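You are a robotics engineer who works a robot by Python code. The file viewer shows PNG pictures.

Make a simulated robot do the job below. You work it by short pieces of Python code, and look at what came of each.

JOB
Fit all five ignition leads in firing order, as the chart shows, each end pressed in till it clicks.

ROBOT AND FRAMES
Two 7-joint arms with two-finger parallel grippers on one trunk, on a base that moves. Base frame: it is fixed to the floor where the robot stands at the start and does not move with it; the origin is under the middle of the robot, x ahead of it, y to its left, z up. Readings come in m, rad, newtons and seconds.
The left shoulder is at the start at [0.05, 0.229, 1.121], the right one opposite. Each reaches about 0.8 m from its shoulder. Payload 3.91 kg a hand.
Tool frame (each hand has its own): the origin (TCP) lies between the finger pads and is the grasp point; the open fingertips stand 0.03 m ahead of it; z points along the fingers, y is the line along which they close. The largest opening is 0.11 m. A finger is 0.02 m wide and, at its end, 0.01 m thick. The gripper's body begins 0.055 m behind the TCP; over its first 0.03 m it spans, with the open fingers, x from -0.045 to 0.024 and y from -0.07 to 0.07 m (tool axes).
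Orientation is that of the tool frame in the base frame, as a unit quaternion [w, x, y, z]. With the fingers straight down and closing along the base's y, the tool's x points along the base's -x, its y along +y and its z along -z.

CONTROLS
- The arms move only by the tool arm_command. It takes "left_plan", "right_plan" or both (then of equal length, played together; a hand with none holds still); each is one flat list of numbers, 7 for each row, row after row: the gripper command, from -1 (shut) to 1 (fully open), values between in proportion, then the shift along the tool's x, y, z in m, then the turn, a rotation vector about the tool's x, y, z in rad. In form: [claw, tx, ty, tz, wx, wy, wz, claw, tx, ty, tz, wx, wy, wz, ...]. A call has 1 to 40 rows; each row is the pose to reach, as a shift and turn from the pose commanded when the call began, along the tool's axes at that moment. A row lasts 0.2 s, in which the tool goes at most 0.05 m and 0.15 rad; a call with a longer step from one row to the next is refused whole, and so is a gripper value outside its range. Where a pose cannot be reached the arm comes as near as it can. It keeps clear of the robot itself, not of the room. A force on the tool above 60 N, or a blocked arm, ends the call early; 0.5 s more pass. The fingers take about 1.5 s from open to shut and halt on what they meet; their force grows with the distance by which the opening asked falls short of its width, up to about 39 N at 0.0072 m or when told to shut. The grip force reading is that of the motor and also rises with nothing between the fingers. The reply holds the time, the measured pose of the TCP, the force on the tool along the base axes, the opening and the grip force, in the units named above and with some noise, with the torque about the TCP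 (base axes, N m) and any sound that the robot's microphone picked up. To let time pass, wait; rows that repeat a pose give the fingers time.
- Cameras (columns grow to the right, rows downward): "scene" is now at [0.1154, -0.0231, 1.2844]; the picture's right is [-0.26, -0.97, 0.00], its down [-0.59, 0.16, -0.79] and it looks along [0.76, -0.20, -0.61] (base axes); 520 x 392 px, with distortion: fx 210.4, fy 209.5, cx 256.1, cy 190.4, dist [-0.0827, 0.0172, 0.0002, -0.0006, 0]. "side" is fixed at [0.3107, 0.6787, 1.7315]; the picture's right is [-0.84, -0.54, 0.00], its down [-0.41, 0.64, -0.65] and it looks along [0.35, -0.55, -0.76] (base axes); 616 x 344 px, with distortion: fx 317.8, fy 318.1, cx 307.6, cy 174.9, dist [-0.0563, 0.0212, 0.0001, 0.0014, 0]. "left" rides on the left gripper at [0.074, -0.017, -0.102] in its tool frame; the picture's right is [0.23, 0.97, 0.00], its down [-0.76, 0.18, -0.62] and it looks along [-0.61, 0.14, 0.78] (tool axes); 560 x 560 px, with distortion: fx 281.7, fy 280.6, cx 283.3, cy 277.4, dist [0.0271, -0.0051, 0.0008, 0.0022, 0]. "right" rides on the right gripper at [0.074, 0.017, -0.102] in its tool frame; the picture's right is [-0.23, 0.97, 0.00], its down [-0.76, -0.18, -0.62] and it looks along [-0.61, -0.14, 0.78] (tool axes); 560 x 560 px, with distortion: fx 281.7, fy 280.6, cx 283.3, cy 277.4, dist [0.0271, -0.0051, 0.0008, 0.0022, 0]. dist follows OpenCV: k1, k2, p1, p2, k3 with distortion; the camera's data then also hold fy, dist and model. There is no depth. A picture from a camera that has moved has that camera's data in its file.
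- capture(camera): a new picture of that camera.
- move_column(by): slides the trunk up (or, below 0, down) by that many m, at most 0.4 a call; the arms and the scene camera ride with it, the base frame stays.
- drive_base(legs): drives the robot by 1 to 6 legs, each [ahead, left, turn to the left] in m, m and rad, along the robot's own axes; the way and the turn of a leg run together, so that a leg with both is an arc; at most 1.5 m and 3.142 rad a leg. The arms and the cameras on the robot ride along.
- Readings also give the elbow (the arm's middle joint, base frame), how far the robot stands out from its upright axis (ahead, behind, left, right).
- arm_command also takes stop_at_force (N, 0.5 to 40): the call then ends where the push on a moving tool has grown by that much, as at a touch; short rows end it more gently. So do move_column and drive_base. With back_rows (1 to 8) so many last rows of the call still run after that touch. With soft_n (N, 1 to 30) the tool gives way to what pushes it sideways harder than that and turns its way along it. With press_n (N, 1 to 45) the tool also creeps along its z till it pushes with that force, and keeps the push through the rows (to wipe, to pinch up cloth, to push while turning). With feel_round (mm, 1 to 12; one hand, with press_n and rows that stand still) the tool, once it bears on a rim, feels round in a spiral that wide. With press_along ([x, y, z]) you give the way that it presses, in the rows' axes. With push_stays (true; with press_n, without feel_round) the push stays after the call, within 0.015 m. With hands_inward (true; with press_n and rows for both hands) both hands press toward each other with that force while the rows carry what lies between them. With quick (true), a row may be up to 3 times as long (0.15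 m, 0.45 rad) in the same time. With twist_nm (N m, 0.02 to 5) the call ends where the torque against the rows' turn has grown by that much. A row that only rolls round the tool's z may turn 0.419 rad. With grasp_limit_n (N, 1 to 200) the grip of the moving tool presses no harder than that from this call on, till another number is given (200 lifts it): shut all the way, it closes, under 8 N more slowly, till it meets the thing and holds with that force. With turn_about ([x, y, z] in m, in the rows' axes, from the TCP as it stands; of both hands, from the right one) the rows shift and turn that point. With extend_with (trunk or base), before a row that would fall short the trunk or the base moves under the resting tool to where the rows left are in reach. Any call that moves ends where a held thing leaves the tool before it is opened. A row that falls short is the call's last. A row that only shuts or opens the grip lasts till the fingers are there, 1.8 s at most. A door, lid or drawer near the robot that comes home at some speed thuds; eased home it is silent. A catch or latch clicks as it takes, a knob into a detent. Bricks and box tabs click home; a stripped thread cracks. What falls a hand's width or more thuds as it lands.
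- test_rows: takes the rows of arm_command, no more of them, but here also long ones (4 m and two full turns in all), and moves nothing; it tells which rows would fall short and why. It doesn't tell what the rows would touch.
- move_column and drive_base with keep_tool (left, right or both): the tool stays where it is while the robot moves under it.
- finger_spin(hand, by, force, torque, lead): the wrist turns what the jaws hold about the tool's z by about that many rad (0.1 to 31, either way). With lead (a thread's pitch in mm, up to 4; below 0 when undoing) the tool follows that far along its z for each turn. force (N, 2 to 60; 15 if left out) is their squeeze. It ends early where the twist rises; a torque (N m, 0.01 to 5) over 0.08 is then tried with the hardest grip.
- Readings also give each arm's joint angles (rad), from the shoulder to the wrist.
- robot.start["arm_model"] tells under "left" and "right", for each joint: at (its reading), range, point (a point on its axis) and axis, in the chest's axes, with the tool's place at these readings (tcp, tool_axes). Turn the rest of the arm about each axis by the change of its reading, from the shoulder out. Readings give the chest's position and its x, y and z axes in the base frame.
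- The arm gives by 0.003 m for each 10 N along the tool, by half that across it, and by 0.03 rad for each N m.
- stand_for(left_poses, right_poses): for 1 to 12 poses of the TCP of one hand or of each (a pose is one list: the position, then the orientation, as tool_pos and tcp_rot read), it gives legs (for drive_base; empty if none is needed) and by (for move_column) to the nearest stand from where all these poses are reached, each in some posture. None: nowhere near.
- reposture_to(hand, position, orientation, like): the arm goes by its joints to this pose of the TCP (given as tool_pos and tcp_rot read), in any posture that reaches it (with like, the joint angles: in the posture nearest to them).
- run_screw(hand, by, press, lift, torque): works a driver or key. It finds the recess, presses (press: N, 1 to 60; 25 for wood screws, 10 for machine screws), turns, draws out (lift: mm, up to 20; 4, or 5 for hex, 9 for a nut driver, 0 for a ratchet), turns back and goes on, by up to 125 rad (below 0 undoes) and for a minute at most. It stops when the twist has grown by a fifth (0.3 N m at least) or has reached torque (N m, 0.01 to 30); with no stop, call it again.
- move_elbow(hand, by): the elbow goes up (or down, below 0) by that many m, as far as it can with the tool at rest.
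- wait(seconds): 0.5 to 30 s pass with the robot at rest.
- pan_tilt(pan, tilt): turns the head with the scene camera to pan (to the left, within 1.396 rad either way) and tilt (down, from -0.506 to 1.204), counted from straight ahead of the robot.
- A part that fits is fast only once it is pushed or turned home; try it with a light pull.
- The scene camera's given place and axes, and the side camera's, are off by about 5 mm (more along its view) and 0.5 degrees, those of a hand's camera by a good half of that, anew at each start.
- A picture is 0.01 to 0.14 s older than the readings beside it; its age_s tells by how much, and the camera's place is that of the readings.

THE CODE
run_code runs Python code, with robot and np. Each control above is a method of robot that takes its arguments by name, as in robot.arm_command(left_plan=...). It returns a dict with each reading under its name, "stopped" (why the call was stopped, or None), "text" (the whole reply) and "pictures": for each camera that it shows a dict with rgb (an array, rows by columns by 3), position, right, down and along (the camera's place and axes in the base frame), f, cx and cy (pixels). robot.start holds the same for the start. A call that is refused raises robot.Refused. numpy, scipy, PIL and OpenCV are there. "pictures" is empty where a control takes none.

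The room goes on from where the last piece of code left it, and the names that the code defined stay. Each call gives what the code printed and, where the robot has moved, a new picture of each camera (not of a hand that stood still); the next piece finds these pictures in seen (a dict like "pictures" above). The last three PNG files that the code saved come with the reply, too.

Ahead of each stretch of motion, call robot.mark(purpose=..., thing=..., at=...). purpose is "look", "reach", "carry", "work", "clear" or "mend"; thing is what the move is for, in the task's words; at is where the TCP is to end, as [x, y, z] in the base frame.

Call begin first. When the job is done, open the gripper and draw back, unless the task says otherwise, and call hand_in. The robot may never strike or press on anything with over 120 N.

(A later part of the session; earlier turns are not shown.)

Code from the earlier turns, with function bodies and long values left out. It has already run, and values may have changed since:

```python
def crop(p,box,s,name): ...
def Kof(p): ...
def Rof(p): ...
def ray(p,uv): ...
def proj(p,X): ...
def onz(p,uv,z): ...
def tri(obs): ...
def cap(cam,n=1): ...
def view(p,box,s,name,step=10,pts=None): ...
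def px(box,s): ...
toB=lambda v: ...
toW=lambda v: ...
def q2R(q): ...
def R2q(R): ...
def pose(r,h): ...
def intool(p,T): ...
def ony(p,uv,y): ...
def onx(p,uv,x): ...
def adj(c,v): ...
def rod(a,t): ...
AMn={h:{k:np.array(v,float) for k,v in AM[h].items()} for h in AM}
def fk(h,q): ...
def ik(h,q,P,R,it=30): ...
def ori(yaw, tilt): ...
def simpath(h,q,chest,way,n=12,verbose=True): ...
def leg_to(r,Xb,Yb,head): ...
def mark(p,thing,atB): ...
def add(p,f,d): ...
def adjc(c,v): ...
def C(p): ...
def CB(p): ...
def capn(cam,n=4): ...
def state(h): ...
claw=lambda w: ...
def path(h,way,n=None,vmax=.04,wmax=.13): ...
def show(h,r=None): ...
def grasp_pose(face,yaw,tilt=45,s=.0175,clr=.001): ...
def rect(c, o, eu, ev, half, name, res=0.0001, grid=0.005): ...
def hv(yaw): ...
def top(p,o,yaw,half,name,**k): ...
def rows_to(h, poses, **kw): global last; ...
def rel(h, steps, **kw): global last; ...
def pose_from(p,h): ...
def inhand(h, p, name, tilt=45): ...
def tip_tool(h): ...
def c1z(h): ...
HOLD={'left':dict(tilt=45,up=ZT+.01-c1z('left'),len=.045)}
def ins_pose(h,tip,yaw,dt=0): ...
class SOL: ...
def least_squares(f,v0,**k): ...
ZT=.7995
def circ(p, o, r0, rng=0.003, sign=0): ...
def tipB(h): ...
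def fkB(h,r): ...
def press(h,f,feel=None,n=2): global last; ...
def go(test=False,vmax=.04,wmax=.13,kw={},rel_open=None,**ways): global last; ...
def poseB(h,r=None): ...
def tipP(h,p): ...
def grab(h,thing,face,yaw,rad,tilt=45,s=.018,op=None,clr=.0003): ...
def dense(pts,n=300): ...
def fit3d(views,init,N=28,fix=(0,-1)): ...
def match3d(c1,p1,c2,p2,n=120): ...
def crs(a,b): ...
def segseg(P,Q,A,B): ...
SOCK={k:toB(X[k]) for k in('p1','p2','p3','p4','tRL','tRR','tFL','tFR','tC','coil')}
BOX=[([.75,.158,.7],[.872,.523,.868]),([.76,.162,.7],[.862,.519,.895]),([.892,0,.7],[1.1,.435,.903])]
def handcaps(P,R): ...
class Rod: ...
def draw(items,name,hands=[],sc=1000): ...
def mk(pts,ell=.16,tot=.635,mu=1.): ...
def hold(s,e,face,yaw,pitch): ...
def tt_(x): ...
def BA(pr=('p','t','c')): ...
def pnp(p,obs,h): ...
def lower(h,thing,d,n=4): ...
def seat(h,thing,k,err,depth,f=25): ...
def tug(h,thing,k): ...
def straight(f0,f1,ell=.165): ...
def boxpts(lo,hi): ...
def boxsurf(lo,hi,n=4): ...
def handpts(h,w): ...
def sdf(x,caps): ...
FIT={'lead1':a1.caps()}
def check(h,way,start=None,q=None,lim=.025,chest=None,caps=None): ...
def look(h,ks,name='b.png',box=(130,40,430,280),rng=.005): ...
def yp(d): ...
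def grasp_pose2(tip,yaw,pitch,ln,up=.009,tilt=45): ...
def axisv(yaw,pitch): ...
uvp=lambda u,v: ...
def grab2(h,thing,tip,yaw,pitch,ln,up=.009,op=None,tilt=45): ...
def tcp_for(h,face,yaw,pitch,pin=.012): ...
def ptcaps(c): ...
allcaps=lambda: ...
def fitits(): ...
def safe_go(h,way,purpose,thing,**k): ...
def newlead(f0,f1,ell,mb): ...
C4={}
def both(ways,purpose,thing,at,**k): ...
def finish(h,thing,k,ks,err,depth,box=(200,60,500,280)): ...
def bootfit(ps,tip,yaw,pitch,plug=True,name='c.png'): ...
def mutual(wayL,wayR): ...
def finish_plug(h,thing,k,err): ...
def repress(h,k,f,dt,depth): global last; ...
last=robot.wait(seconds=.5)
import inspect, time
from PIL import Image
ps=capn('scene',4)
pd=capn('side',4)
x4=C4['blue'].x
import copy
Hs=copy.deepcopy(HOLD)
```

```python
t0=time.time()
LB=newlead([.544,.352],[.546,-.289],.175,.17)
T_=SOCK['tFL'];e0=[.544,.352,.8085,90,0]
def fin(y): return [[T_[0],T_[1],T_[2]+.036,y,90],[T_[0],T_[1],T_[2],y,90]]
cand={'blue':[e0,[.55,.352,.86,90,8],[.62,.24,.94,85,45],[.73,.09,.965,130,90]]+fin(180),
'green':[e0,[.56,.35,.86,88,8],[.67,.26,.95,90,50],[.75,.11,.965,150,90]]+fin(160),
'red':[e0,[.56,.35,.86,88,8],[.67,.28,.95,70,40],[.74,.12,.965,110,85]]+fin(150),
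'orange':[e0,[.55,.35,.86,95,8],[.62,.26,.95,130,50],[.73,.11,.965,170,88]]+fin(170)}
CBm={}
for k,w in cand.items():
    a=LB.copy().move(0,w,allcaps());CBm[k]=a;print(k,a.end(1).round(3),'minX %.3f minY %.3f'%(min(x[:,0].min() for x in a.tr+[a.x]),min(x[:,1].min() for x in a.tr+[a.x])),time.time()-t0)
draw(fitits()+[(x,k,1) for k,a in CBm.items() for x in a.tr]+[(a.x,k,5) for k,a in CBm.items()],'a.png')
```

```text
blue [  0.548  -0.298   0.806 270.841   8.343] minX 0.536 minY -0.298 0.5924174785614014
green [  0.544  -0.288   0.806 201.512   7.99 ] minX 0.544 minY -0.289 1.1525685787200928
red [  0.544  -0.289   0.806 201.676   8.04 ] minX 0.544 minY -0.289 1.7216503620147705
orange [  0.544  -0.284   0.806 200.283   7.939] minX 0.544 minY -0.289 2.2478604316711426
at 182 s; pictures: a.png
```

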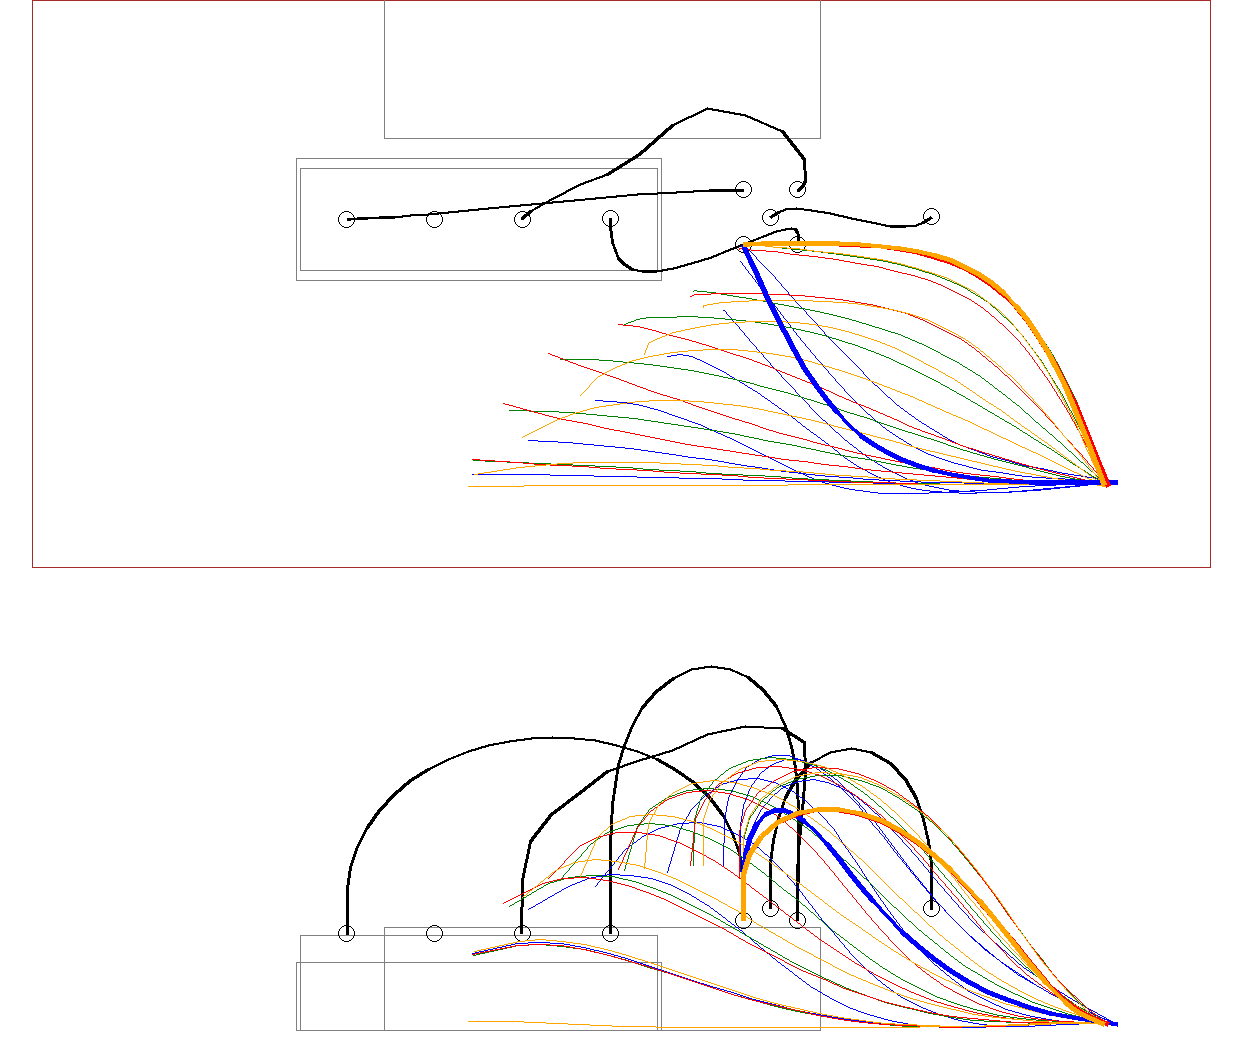

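```python
P_=SOCK['p2'];C2={}
for k,src in(('blue','blue'),('green','green')):
    a=CBm[src].copy();e=a.end(1)
    w=[e,[e[0]+.01,e[1]+.02,.87,e[3]-(8 if e[3]>240 else 0),e[4]+10],[.59,-.05,.93,e[3]*.5+100,50],[.64,.2,.945,205,80],[.74,.35,.955,208,90],[P_[0],P_[1],P_[2]+.051,210,90],[P_[0],P_[1],P_[2],210,90]]
    a.move(1,w,allcaps());C2[k]=a;print(k,np.degrees(a.Th))
draw(fitits()+[(x,k,1) for k,a in C2.items() for x in a.tr]+[(a.x,k,5) for k,a in C2.items()],'a.png')
HOLD['left']=dict(tilt=45,up=.0072,len=.031,y=.0004)
g=grasp_pose([.544,.352],90,45,.019);print(g)
for yaw in(130,140,150,160,170,180):
    w=ins_pose('left',T_-[0,0,.012],yaw);hov=ins_pose('left',T_+[0,0,.024],yaw)
    way=[[*(g+[0,0,.042,0,0]),.016],g]+[tcp_for('left',c[:3],c[3],c[4]) for c in cand['blue'][1:4]]+[hov,w,[*w,.024]]
    print(yaw,w.round(3),end=' ');check('left',way)
```

```text
blue -201.34713752718406
green -181.2365217664904
[ 0.544   0.3189  0.8288 90.     45.    ]
130 [  0.772   0.092   0.943 130.    -45.   ] left ik err 0.018 margin 0.00 [ 1.6   0.38 -1.74  1.6   1.21 -0.69  0.55] {('finger', 'table'): (0.0031, 2.1), ('body', 'lead4'): (0.0139, 5.9), ('finger', 'blue'): (0.0223, 6.4), ('fore', 'lead4'): (0.0226, 5.9), ('finger', 'tFL'): (0.0055, 8.0), ('finger', 'tC'): (0.0224, 8.0), ('finger', 'lead1'): (0.0241, 8.0)}
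140 [  0.769   0.09    0.943 140.    -45.   ] left ik err 0.018 margin 0.00 [ 1.6   0.34 -1.74  1.65  1.   -0.81  0.88] {('finger', 'table'): (0.0029, 2.1), ('body', 'lead4'): (0.0208, 5.6), ('finger', 'blue'): (0.0222, 6.4), ('finger', 'tFL'): (0.0055, 8.0), ('finger', 'tC'): (0.0227, 8.0), ('finger', 'lead4'): (0.0245, 8.0)}
150 [  0.767   0.087   0.943 150.    -45.   ] left ik err 0.018 margin 0.00 [ 1.61  0.29 -1.75  1.66  0.88 -0.95  1.14] {('finger', 'table'): (0.001, 2.0), ('finger', 'blue'): (0.0207, 6.4), ('finger', 'tFL'): (0.0055, 8.0), ('finger', 'tC'): (0.0204, 8.0), ('finger', 'lead4'): (0.0222, 8.0)}
160 [  0.766   0.083   0.943 160.    -45.   ] left ik err 0.019 margin 0.00 [ 1.62  0.22 -1.76  1.65  0.83 -1.09  1.34] {('finger', 'table'): (0.0029, 1.9), ('finger', 'blue'): (0.0183, 6.4), ('finger', 'lead4'): (0.0211, 8.0), ('finger', 'tFL'): (0.0055, 8.0), ('finger', 'tC'): (0.0182, 8.0)}
170 [  0.765   0.08    0.943 170.    -45.   ] left ik err 0.020 margin 0.00 [ 1.63  0.14 -1.77  1.6   0.82 -1.23  1.5 ] {('finger', 'table'): (0.0034, 2.1), ('finger', 'blue'): (0.0149, 8.0), ('finger', 'tFL'): (0.0055, 8.0), ('finger', 'tFR'): (0.0236, 8.0), ('finger', 'tC'): (0.0152, 8.0), ('finger', 'lead4'): (0.0214, 8.0)}
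180 [  0.764   0.076   0.943 180.    -45.   ] left ik err 0.021 margin 0.00 [ 1.63  0.05 -1.78  1.53  0.84 -1.36  1.64] {('finger', 'table'): (0.0012, 2.0), ('finger', 'blue'): (0.011, 8.0), ('finger', 'tFL'): (0.0055, 8.0), ('finger', 'tFR'): (0.0215, 8.0), ('finger', 'tC'): (0.0117, 8.0), ('finger', 'lead4'): (0.0183, 8.0)}
at 182 s; pictures: a.png
```

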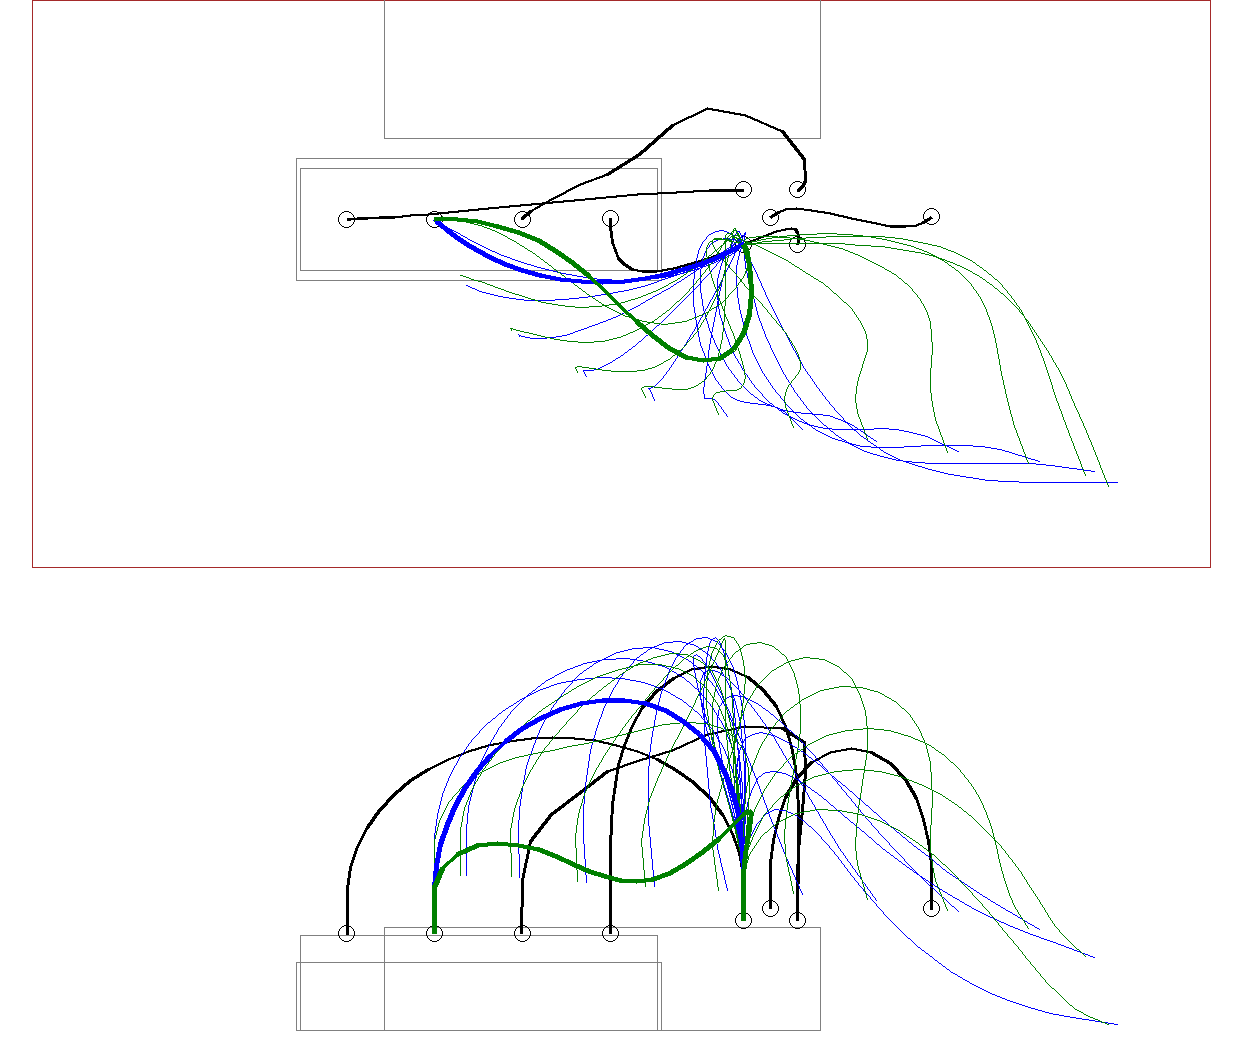

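```python
print(AMn['left']['range'])
for tilt in(45,42,40,38):
    g=grasp_pose([.544,.352],90,tilt,.019)
    print(tilt);check('left',[[*(g+[0,0,.042,0,0]),.032]]);check('left',[[*(g+[0,0,.042,0,0]),.032],g])
    go(left=[[*(g+[0,0,.042,0,0]),.032],g],test=True)
g=grasp_pose([.544,.352],90,45,.019)
way=[[*(g+[0,0,.042,0,0]),.016],g]+[tcp_for('left',c[:3],c[3],c[4]) for c in cand['blue'][1:4]]
for i in range(3,6): print(np.round(way[i-1],3));check('left',way[:i])
```

```text
[[-1.1519  2.9671]
 [-0.4014  2.5656]
 [-2.5656  2.5656]
 [ 0.0349  2.5133]
 [-2.8623  2.8623]
 [-2.0071  2.0071]
 [-3.002   3.002 ]]
45
left ik err 0.000 margin 0.07 [ 1.82  0.23 -2.22  2.05  1.66 -1.71  0.15] {}
left ik err 0.002 margin 0.00 [ 1.73  0.19 -2.28  1.98  1.58 -1.66  0.17] {('finger', 'table'): (0.001, 2.0)}
10 rows every row is in reach
42
left ik err 0.000 margin 0.07 [ 1.82  0.28 -2.2   2.08  1.63 -1.7   0.14] {}
left ik err 0.000 margin 0.00 [ 1.73  0.24 -2.26  2.02  1.56 -1.64  0.16] {('finger', 'table'): (0.001, 2.0)}
10 rows every row is in reach
40
left ik err 0.000 margin 0.07 [ 1.82  0.31 -2.18  2.09  1.62 -1.69  0.13] {}
left ik err 0.000 margin 0.01 [ 1.73  0.27 -2.25  2.04  1.54 -1.63  0.15] {('finger', 'table'): (0.001, 2.0)}
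10 rows every row is in reach
38
left ik err 0.000 margin 0.08 [ 1.82  0.35 -2.17  2.11  1.6  -1.67  0.12] {}
left ik err 0.000 margin 0.01 [ 1.73  0.3  -2.23  2.05  1.52 -1.61  0.14] {('finger', 'table'): (0.001, 2.0)}
10 rows every row is in reach
[ 0.55   0.322  0.885 90.    37.   ]
left ik err 0.004 margin 0.00 [ 1.87  0.36 -2.16  2.11  1.63 -1.66  0.09] {('finger', 'table'): (0.001, 2.0)}
[ 0.619  0.232  0.978 85.     0.   ]
left ik err 0.011 margin 0.00 [ 1.94  0.54 -1.84  1.93  1.84 -1.4  -0.33] {('finger', 'table'): (0.0013, 1.9)}
[  0.716   0.106   0.998 130.    -45.   ]
left ik err 0.017 margin 0.00 [ 1.75  0.48 -1.73  1.87  1.21 -0.79  0.72] {('finger', 'table'): (0.0017, 1.9), ('body', 'lead4'): (0.0227, 4.8)}
at 182 s; pictures: scene, side
```

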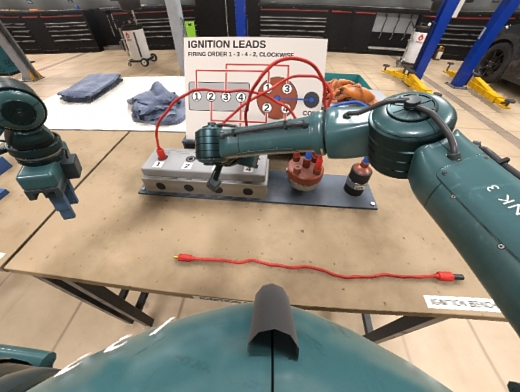

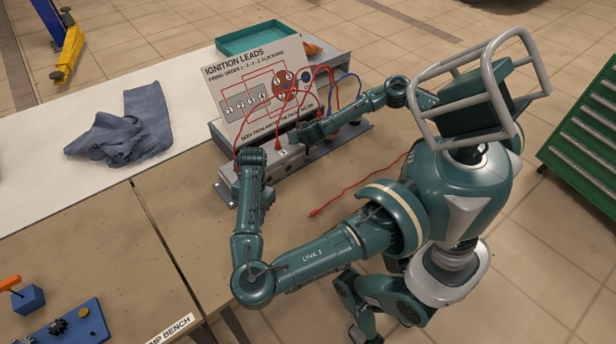

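```python
g=grasp_pose([.544,.352],90,45,.019)
wL=[[.555,.47,.925,110,20,.032],[*(g+[0,0,.042,0,0]),.032]]
wR=[[.76,.226,.952,163,-48,.032],[.70,.15,.97,172,-42,.032],[.62,-.1,.97,205,-15,.034],[.56,-.26,.96,240,12,.036]]
check('left',wL);check('right',wR,start=[*state('right'),.032]);print(mutual(wL,wR))
go(left=wL,right=wR,test=True,rel_open={'right':.032})
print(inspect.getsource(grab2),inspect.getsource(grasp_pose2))
```

```text
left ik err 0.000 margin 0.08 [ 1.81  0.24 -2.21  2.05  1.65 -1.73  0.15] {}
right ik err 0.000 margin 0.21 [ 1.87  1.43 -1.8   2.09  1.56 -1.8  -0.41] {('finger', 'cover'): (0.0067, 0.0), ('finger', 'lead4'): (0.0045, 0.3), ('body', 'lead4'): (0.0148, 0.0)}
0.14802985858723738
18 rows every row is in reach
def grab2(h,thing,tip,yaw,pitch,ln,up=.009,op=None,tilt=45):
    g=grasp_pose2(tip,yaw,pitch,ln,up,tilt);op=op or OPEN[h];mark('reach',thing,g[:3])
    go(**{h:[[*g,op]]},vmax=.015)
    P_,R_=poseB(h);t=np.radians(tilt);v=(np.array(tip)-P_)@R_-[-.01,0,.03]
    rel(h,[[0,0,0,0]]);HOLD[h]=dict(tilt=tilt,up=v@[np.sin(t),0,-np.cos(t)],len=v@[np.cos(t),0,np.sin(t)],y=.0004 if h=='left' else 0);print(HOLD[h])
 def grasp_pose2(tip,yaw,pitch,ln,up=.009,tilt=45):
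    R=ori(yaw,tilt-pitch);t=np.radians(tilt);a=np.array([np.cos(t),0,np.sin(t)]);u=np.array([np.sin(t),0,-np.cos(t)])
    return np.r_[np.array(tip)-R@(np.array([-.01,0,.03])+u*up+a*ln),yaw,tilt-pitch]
at 182 s; pictures: scene, side
```

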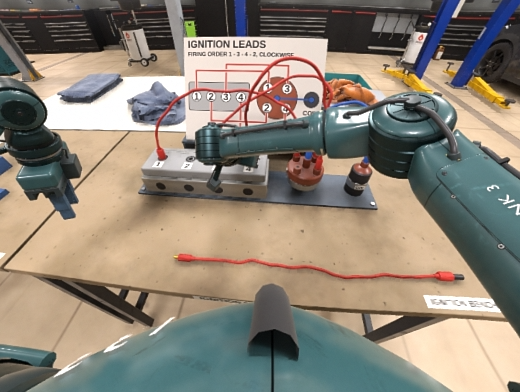

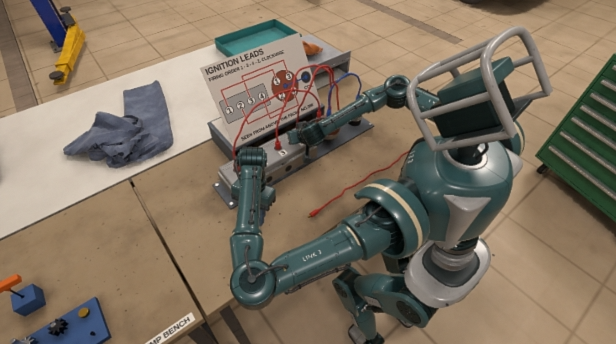

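```python
mark('clear','ignition lead 4, plug end',wR[0][:3]);rel('right',[[0,0,0,.032]])
both(dict(left=wL,right=wR),'reach','ignition lead 2, cap end',wL[-1][:3])
pl=capn('left');top(pl,[.544,.340,ZT+.008],90,(.035,.05),'a.png')
ps=capn('scene',4);pd=capn('side',4);view(ps,(130,30,400,220),4,'b.png',step=20);view(pd,(200,40,400,190),5,'c.png',step=20)
```

```text
right t 183.9 state [  0.7946   0.2153   0.9294 162.6358 -49.6768] w 0.0318 gf 0.1 F [ 0.1  0.1 -0.4] T [-0.03 -0.01  0.  ] q [1.663, -0.171, -1.93, 1.222, 0.916, -1.421, 1.866] stop None {'left_mean force': [-0.45, -0.03, -0.01], 'right_mean force': [0.03, -0.09, -0.61], "right joints allow a turn about the tool's z of": [1.92, -5.061]}
18 every row is in reach
left t 188.0 state [ 0.5442  0.319   0.8709 89.935  45.0694] w 0.0324 gf 0.1 F [-1.3  0.5 -0.4] T [-0.02  0.02  0.  ] q [1.765, 0.271, -2.164, 2.053, 1.614, -1.784, 0.152] stop None {"left joints allow a turn about the tool's z of": [3.142, -2.793], "right joints allow a turn about the tool's z of": [3.316, -2.618]}
right t 188.0 state [  0.5576  -0.2579   0.9609 239.8756  12.1073] w 0.0349 gf 0.0 F [-0.1  0.1 -0.3] T [-0.05 -0.03  0.02] q [1.995, 1.433, -1.93, 2.11, 1.564, -1.787, -0.386] stop None {"left joints allow a turn about the tool's z of": [3.142, -2.793], "right joints allow a turn about the tool's z of": [3.316, -2.618]}
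at 188 s; pictures: scene, right, left, side, a.png, b.png, c.png
```

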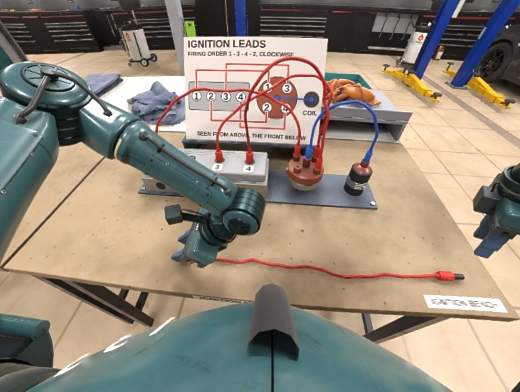

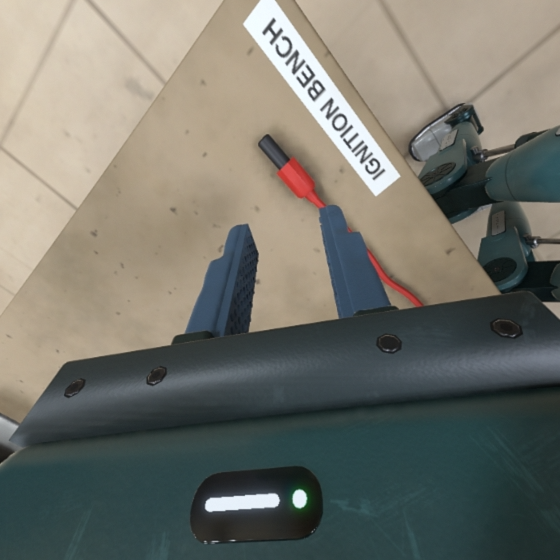

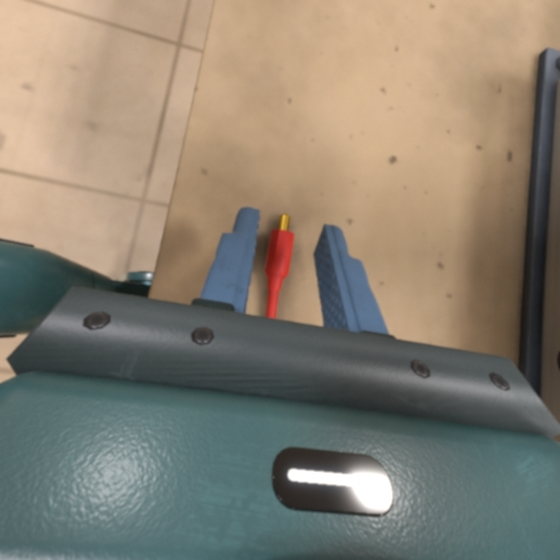

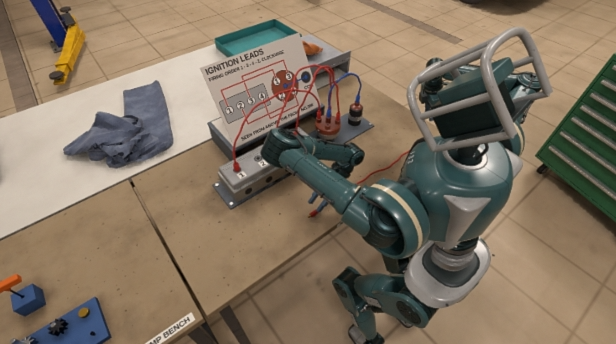

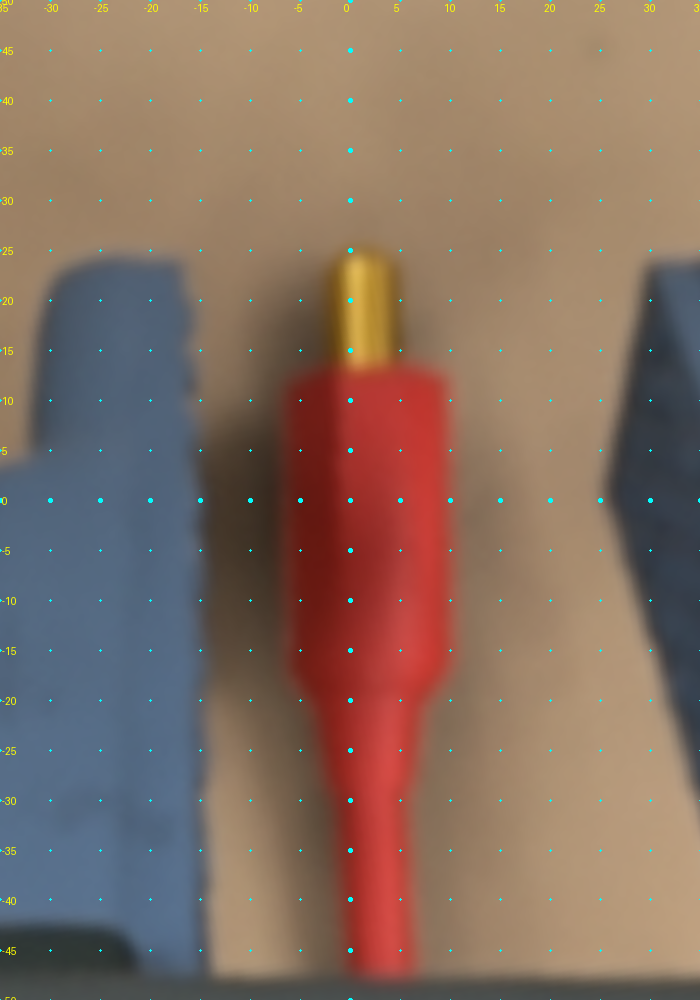

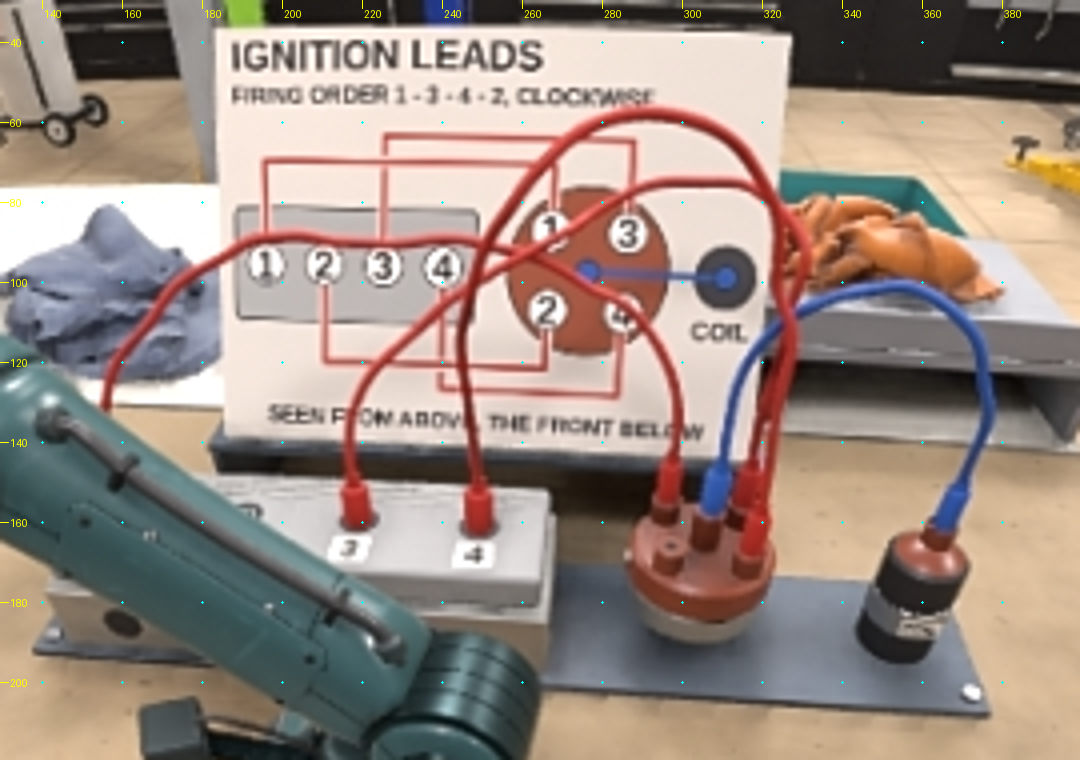

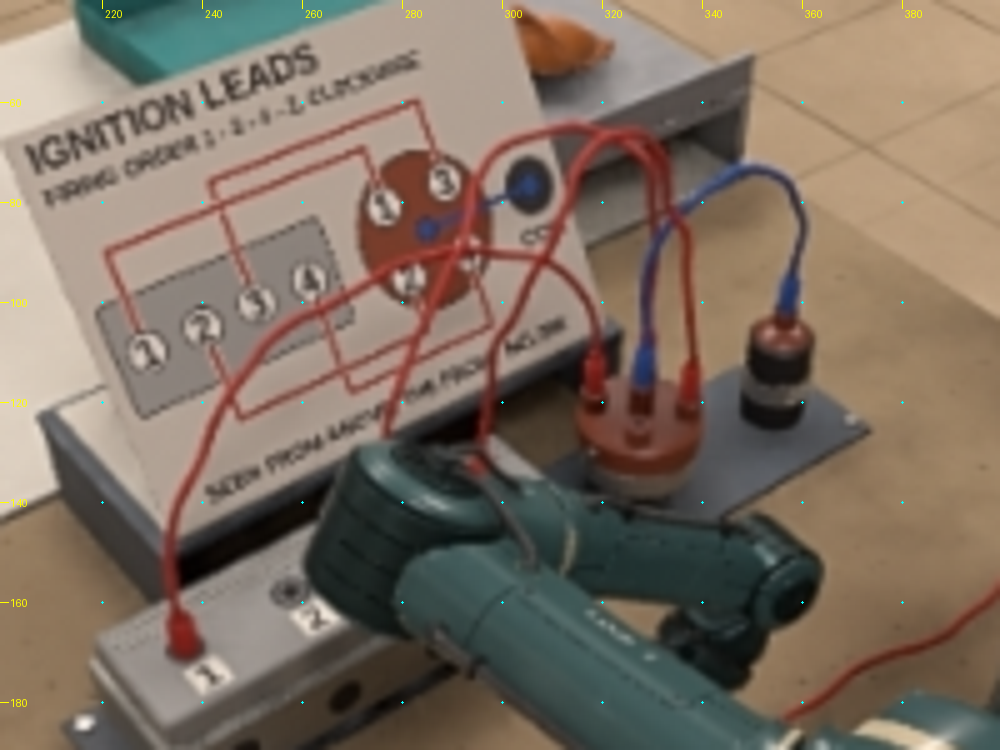

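```python
grab('left','ignition lead 2, cap end',[.5454,.3523],90.7,.008,45,.019,.032)
inhand('left',capn('left'),'a.png')
```

```text
left t 190.6 state [ 0.5448  0.3194  0.8281 90.9805 45.0944] w 0.0322 gf 0.1 F [-2.9  1.   3.2] T [ 0.04 -0.01  0.04] q [1.665, 0.243, -2.215, 1.976, 1.539, -1.74, 0.169] stop None {"left joints allow a turn about the tool's z of": [3.142, -2.793]}
left t 191.4 state [ 0.5466  0.319   0.8283 91.0129 45.1311] w 0.0144 gf 38.9 F [ 1.6 -0.5  3. ] T [ 0.04 -0.06 -0.02] q [1.665, 0.241, -2.215, 1.97, 1.539, -1.74, 0.166] stop None {'left_mean force': [-0.29, -0.81, 3.41], 'right_mean force': [-0.1, 0.02, -0.07], "left joints allow a turn about the tool's z of": [3.142, -2.793]}
{'tilt': 45, 'up': np.float64(0.007497291892987201), 'len': 0.031, 'y': 0.0004}
at 191 s; pictures: scene, left, side, a.png
```

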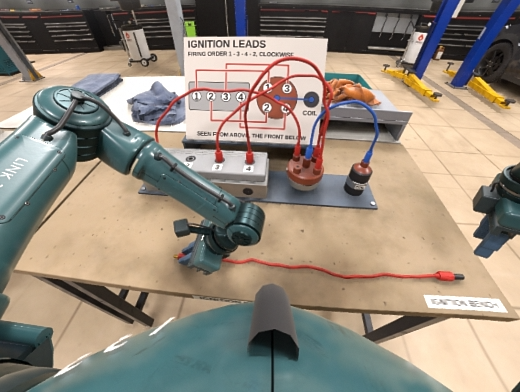

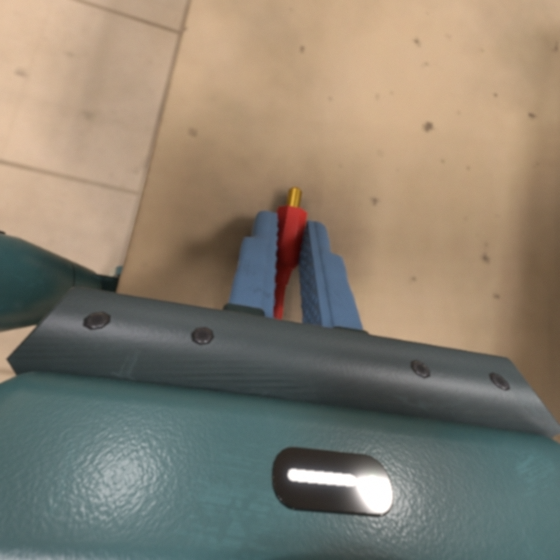

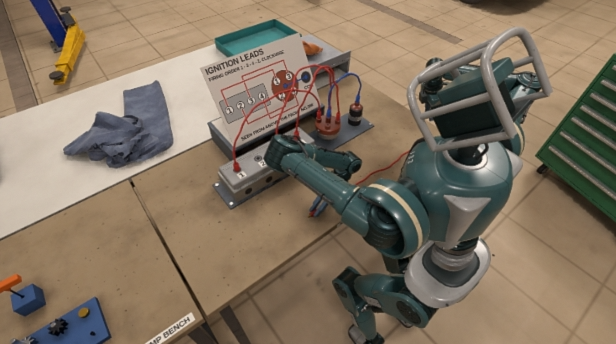

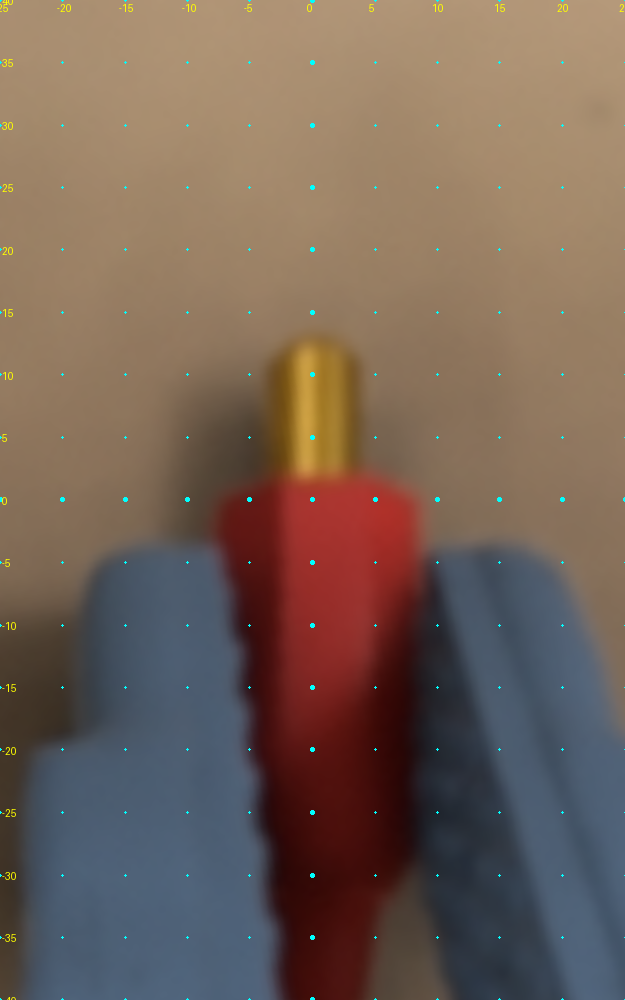

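```python
HOLD['left'].update(len=.0315,y=.0002)
cand={'blue':[e0,[.55,.352,.86,90,8],[.62,.24,.94,85,45],[.73,.09,.965,130,90]]+fin(160),
'green':[e0,[.548,.345,.86,90,8],[.61,.22,.94,80,48],[.73,.10,.965,120,92]]+fin(155),
'red':[e0,[.548,.345,.86,90,8],[.61,.22,.935,95,52],[.73,.10,.96,130,92]]+fin(155),
'orange':[e0,[.548,.345,.86,90,8],[.60,.2,.935,85,55],[.72,.10,.96,125,95]]+fin(155)}
its=[]
for k,w in cand.items():
    for ell,mu in((.16,.5),(.175,.35),(.175,.7),(.19,.5)):
        a=newlead([.544,.352],[.546,-.289],ell,.17);a.mu=mu;a.move(0,w,allcaps());print(k,ell,mu,a.end(1).round(3),'minX %.3f'%min(x[:,0].min() for x in a.tr+[a.x]));its.append((a.x,k,2))
draw(fitits()+its,'a.png')
for yaw,pitch in((270,0),(240,5),(200,8)):
    g2=grasp_pose2(np.array([.546,-.295,.8095])+.027*hv(yaw),yaw,pitch,.046);print(g2.round(3));check('right',[g2+[0,0,.04,0,0],g2])
```

```text
blue 0.16 0.5 [  0.527  -0.322   0.806 216.527   1.594] minX 0.527
blue 0.175 0.35 [  0.52   -0.349   0.806 238.063  11.775] minX 0.520
blue 0.175 0.7 [  0.54   -0.32    0.806 213.22   10.198] minX 0.540
blue 0.19 0.5 [  0.533  -0.333   0.806 238.361  29.151] minX 0.533
green 0.16 0.5 [  0.548  -0.327   0.806 262.63    1.563] minX 0.532
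green 0.175 0.35 [  0.533  -0.356   0.806 239.782  11.774] minX 0.533
green 0.175 0.7 [  0.55   -0.324   0.806 265.33   10.056] minX 0.520
green 0.19 0.5 [  0.543  -0.345   0.806 240.133  27.463] minX 0.543
red 0.16 0.5 [  0.526  -0.325   0.806 256.349   1.616] minX 0.526
red 0.175 0.35 [  0.52   -0.348   0.806 238.007  11.789] minX 0.520
red 0.175 0.7 [  0.529  -0.32    0.806 259.439  10.67 ] minX 0.529
red 0.19 0.5 [  0.532  -0.331   0.806 238.137  29.591] minX 0.532
orange 0.16 0.5 [  0.547  -0.34    0.806 258.284   1.62 ] minX 0.535
orange 0.175 0.35 [  0.536  -0.358   0.806 240.094  11.765] minX 0.536
orange 0.175 0.7 [  0.55   -0.334   0.806 262.034  10.752] minX 0.520
orange 0.19 0.5 [  0.542  -0.348   0.806 240.203  26.385] minX 0.540
[  0.546  -0.262   0.829 270.     45.   ]
right ik err 0.000 margin 0.10 [ 1.6   1.11 -2.2   2.17  0.91 -1.81 -0.38] {('finger', 'table'): (0.001, 2.0)}
[  0.562  -0.268   0.834 240.     40.   ]
right ik err 0.000 margin 0.12 [ 1.67  1.05 -2.17  1.9   1.33 -1.76 -0.16] {('finger', 'table'): (0.005, 2.0)}
[  0.574  -0.285   0.837 200.     37.   ]
right ik err 0.000 margin 0.11 [ 1.67  1.06 -2.14  1.57  1.71 -1.74  0.12] {('finger', 'table'): (0.0075, 2.0)}
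at 191 s; pictures: a.png
```

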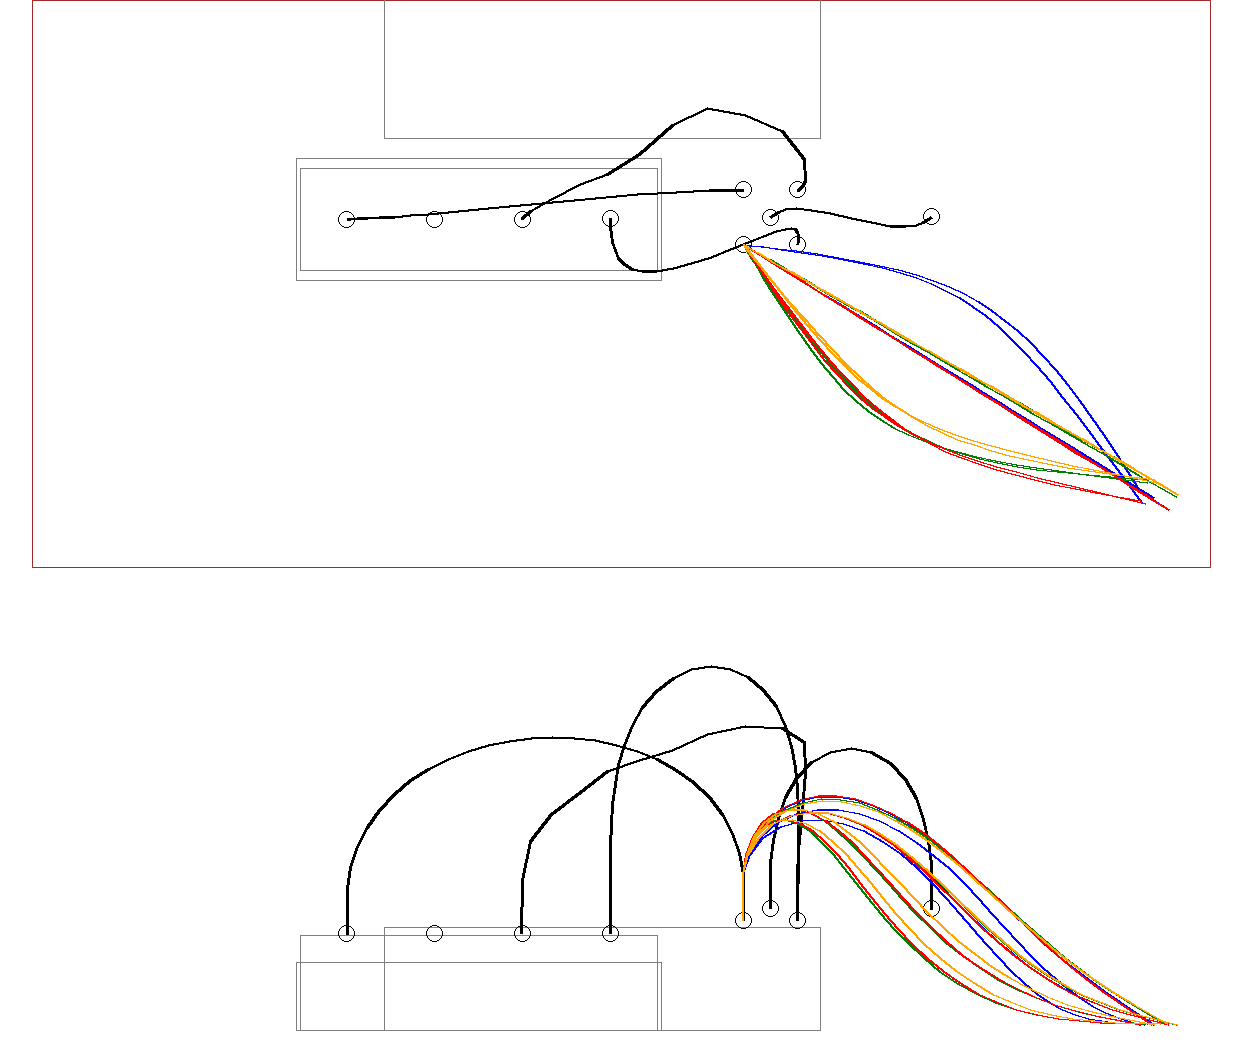

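```python
print(LB.mu, C4['blue'].tr[0][-2:].round(3))
for ell in(.16,.175,.19):
  for mu in(.35,.5,.7,.9):
    a=newlead([.658,.355],[.66,-.286],ell,.17);a.mu=mu;T4=SOCK['tFR'];a.move(0,[[.658,.355,.8085,90,0],[.658,.36,.86,90,8],[.68,.2,.94,85,45],[.73,.06,.965,130,93],[*(T4+[0,0,.036]),170,90],[*T4,170,90]],[]);print('lead4',ell,mu,a.end(1).round(3))
cand={'blue':[e0,[.55,.352,.86,90,10],[.61,.30,.93,90,60],[.72,.17,.965,130,90]]+fin(155),
'green':[e0,[.56,.35,.86,88,8],[.67,.26,.95,90,50],[.75,.11,.965,150,90]]+fin(160),
'red':[e0,[.548,.345,.86,90,8],[.61,.24,.94,80,48],[.73,.11,.965,120,92]]+fin(175),
'orange':[e0,[.56,.37,.86,90,10],[.63,.36,.93,90,60],[.72,.18,.965,130,90]]+fin(155)}
its=[]
for k,w in cand.items():
    for ell,mu in((.16,.5),(.175,.35),(.175,.7),(.19,.5),(.175,.9)):
        a=newlead([.544,.352],[.546,-.289],ell,.17);a.mu=mu;a.move(0,w,allcaps());print(k,ell,mu,a.end(1).round(3),'minX %.3f'%min(x[:,0].min() for x in a.tr+[a.x]));its.append((a.x,k,2))
draw(fitits()+its,'a.png')
```

```text
1.0 [[ 0.624 -0.309  0.809]
 [ 0.637 -0.353  0.809]]
lead4 0.16 0.35 [  0.656  -0.387   0.807 216.929   1.201]
lead4 0.16 0.5 [  0.677  -0.353   0.807 298.353   1.151]
lead4 0.16 0.7 [  0.688  -0.308   0.806 307.653   1.127]
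lead4 0.16 0.9 [  0.685  -0.287   0.806 310.295   1.194]
lead4 0.175 0.35 [  0.639  -0.449   0.806 261.692  11.913]
lead4 0.175 0.5 [  0.664  -0.391   0.806 290.359   7.345]
lead4 0.175 0.7 [  0.68   -0.339   0.806 302.63    3.429]
lead4 0.175 0.9 [  0.688  -0.308   0.806 308.012   3.063]
lead4 0.19 0.35 [  0.641  -0.444   0.806 252.736  26.919]
lead4 0.19 0.5 [  0.649  -0.431   0.806 253.907  32.401]
lead4 0.19 0.7 [  0.671  -0.37    0.806 296.074  31.147]
lead4 0.19 0.9 [  0.678  -0.332   0.806 307.32   26.28 ]
blue 0.16 0.5 [  0.544  -0.263   0.806 196.222   1.275] minX 0.544
blue 0.175 0.35 [  0.5    -0.331   0.806 238.277  12.018] minX 0.500
blue 0.175 0.7 [  0.545  -0.266   0.806 274.905   6.324] minX 0.538
blue 0.19 0.5 [  0.511  -0.309   0.806 235.239  32.375] minX 0.511
blue 0.175 0.9 [  0.546  -0.267   0.806 274.985   6.347] minX 0.539
green 0.16 0.5 [  0.536  -0.284   0.806 202.9     1.365] minX 0.536
green 0.175 0.35 [  0.505  -0.337   0.806 235.419  11.892] minX 0.505
green 0.175 0.7 [  0.542  -0.287   0.806 201.373   7.941] minX 0.542
green 0.19 0.5 [  0.521  -0.318   0.806 236.265  31.829] minX 0.521
green 0.175 0.9 [  0.543  -0.288   0.806 201.412   7.979] minX 0.543
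red 0.16 0.5 [  0.541  -0.318   0.806 262.504   1.471] minX 0.540
red 0.175 0.35 [  0.525  -0.351   0.806 238.718  11.802] minX 0.525
red 0.175 0.7 [  0.546  -0.312   0.806 267.225   9.403] minX 0.533
red 0.19 0.5 [  0.54   -0.333   0.806 239.024  30.598] minX 0.540
red 0.175 0.9 [  0.549  -0.3     0.806 270.614   8.455] minX 0.528
orange 0.16 0.5 [  0.549  -0.195   0.806 178.112   1.199] minX 0.544
orange 0.175 0.35 [  0.49   -0.281   0.806 204.286   9.818] minX 0.490
orange 0.175 0.7 [  0.55   -0.199   0.806 175.01    6.129] minX 0.544
orange 0.19 0.5 [  0.489  -0.279   0.806 240.899  34.773] minX 0.489
orange 0.175 0.9 [  0.551  -0.201   0.806 175.427   6.416] minX 0.544
at 191 s; pictures: a.png
```

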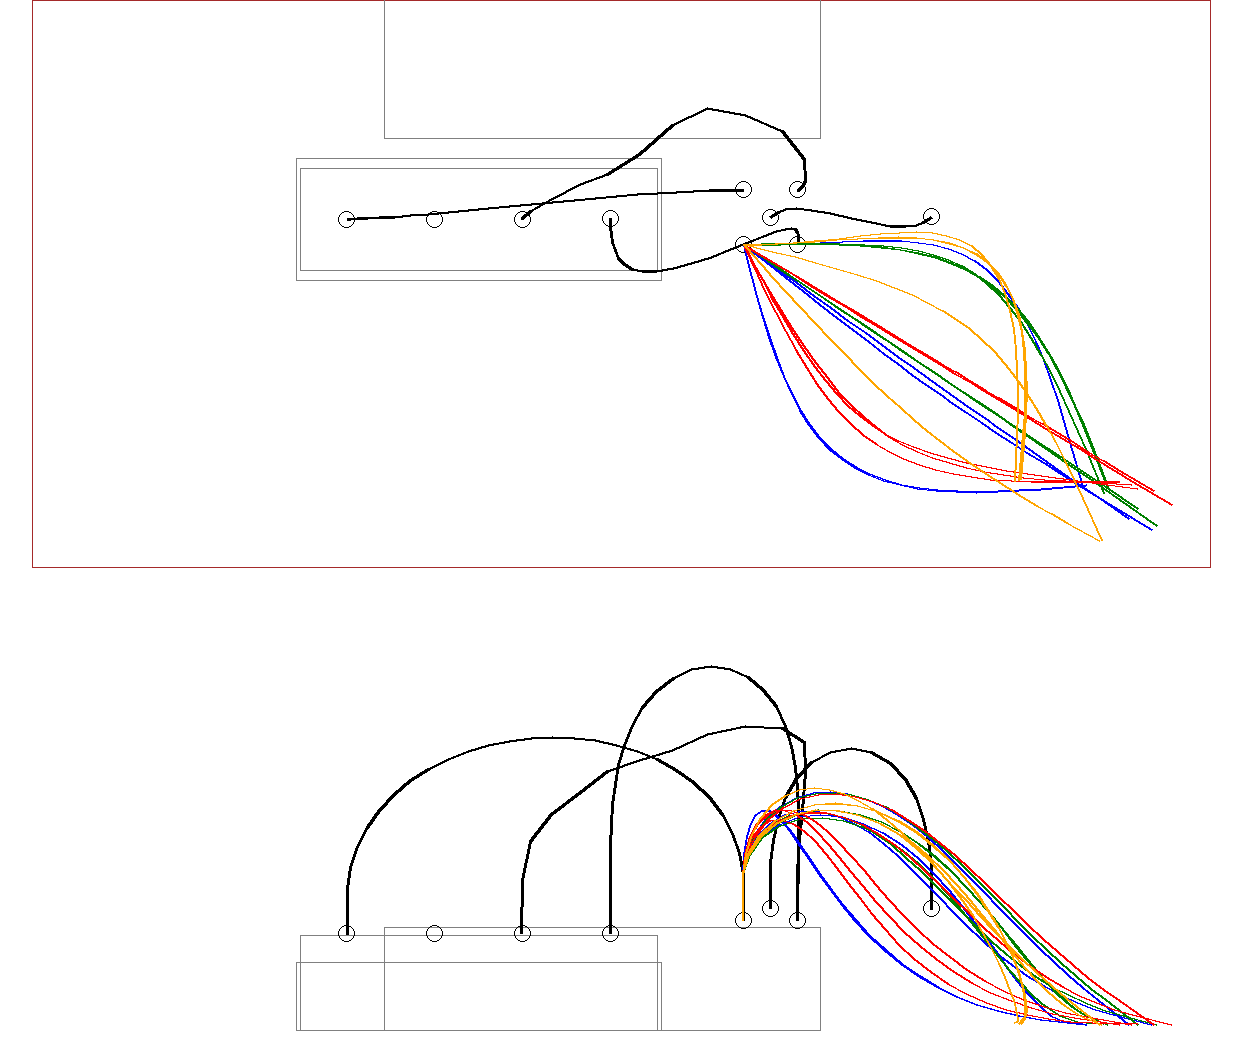

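```python
thing='ignition lead 2, cap end'
way=[tcp_for('left',c[:3],c[3],c[4]) for c in cand['red'][1:4]]+[ins_pose('left',T_+[0,0,.024],168)]
print(np.round(way,3));print(mutual(way,[state('right')]))
safe_go('left',way,'carry',thing)
p=capn('left');view(p,(130,20,460,280),4,'b.png',pts=[proj(CB(p),SOCK[k]) for k in('tFL','tFR','tC','tRL')]);inhand('left',p,'a.png')
```

```text
[[  0.548   0.315   0.885  90.     37.   ]
 [  0.609   0.233   0.979  80.     -3.   ]
 [  0.719   0.129   0.998 120.    -47.   ]
 [  0.765   0.081   0.979 168.    -45.   ]]
0.24794892708102775
left ik err 0.000 margin 0.27 [ 1.64  0.17 -1.67  1.63  0.86 -1.27  1.4 ] {('finger', 'table'): (0.0005, 0.0), ('body', 'lead4'): (0.0097, 3.0), ('finger', 'blue'): (0.0155, 4.0)}
24 every row is in reach
left t 196.7 state [  0.7632   0.0812   0.9799 167.922  -45.0888] w 0.0144 gf 38.5 F [-0.3 -0.  -0.8] T [ 0.03 -0.01  0.02] q [1.656, 0.173, -1.686, 1.635, 0.869, -1.26, 1.414] stop None {"left joints allow a turn about the tool's z of": [4.887, -2.618]}
at 197 s; pictures: scene, left, side, b.png, a.png
```

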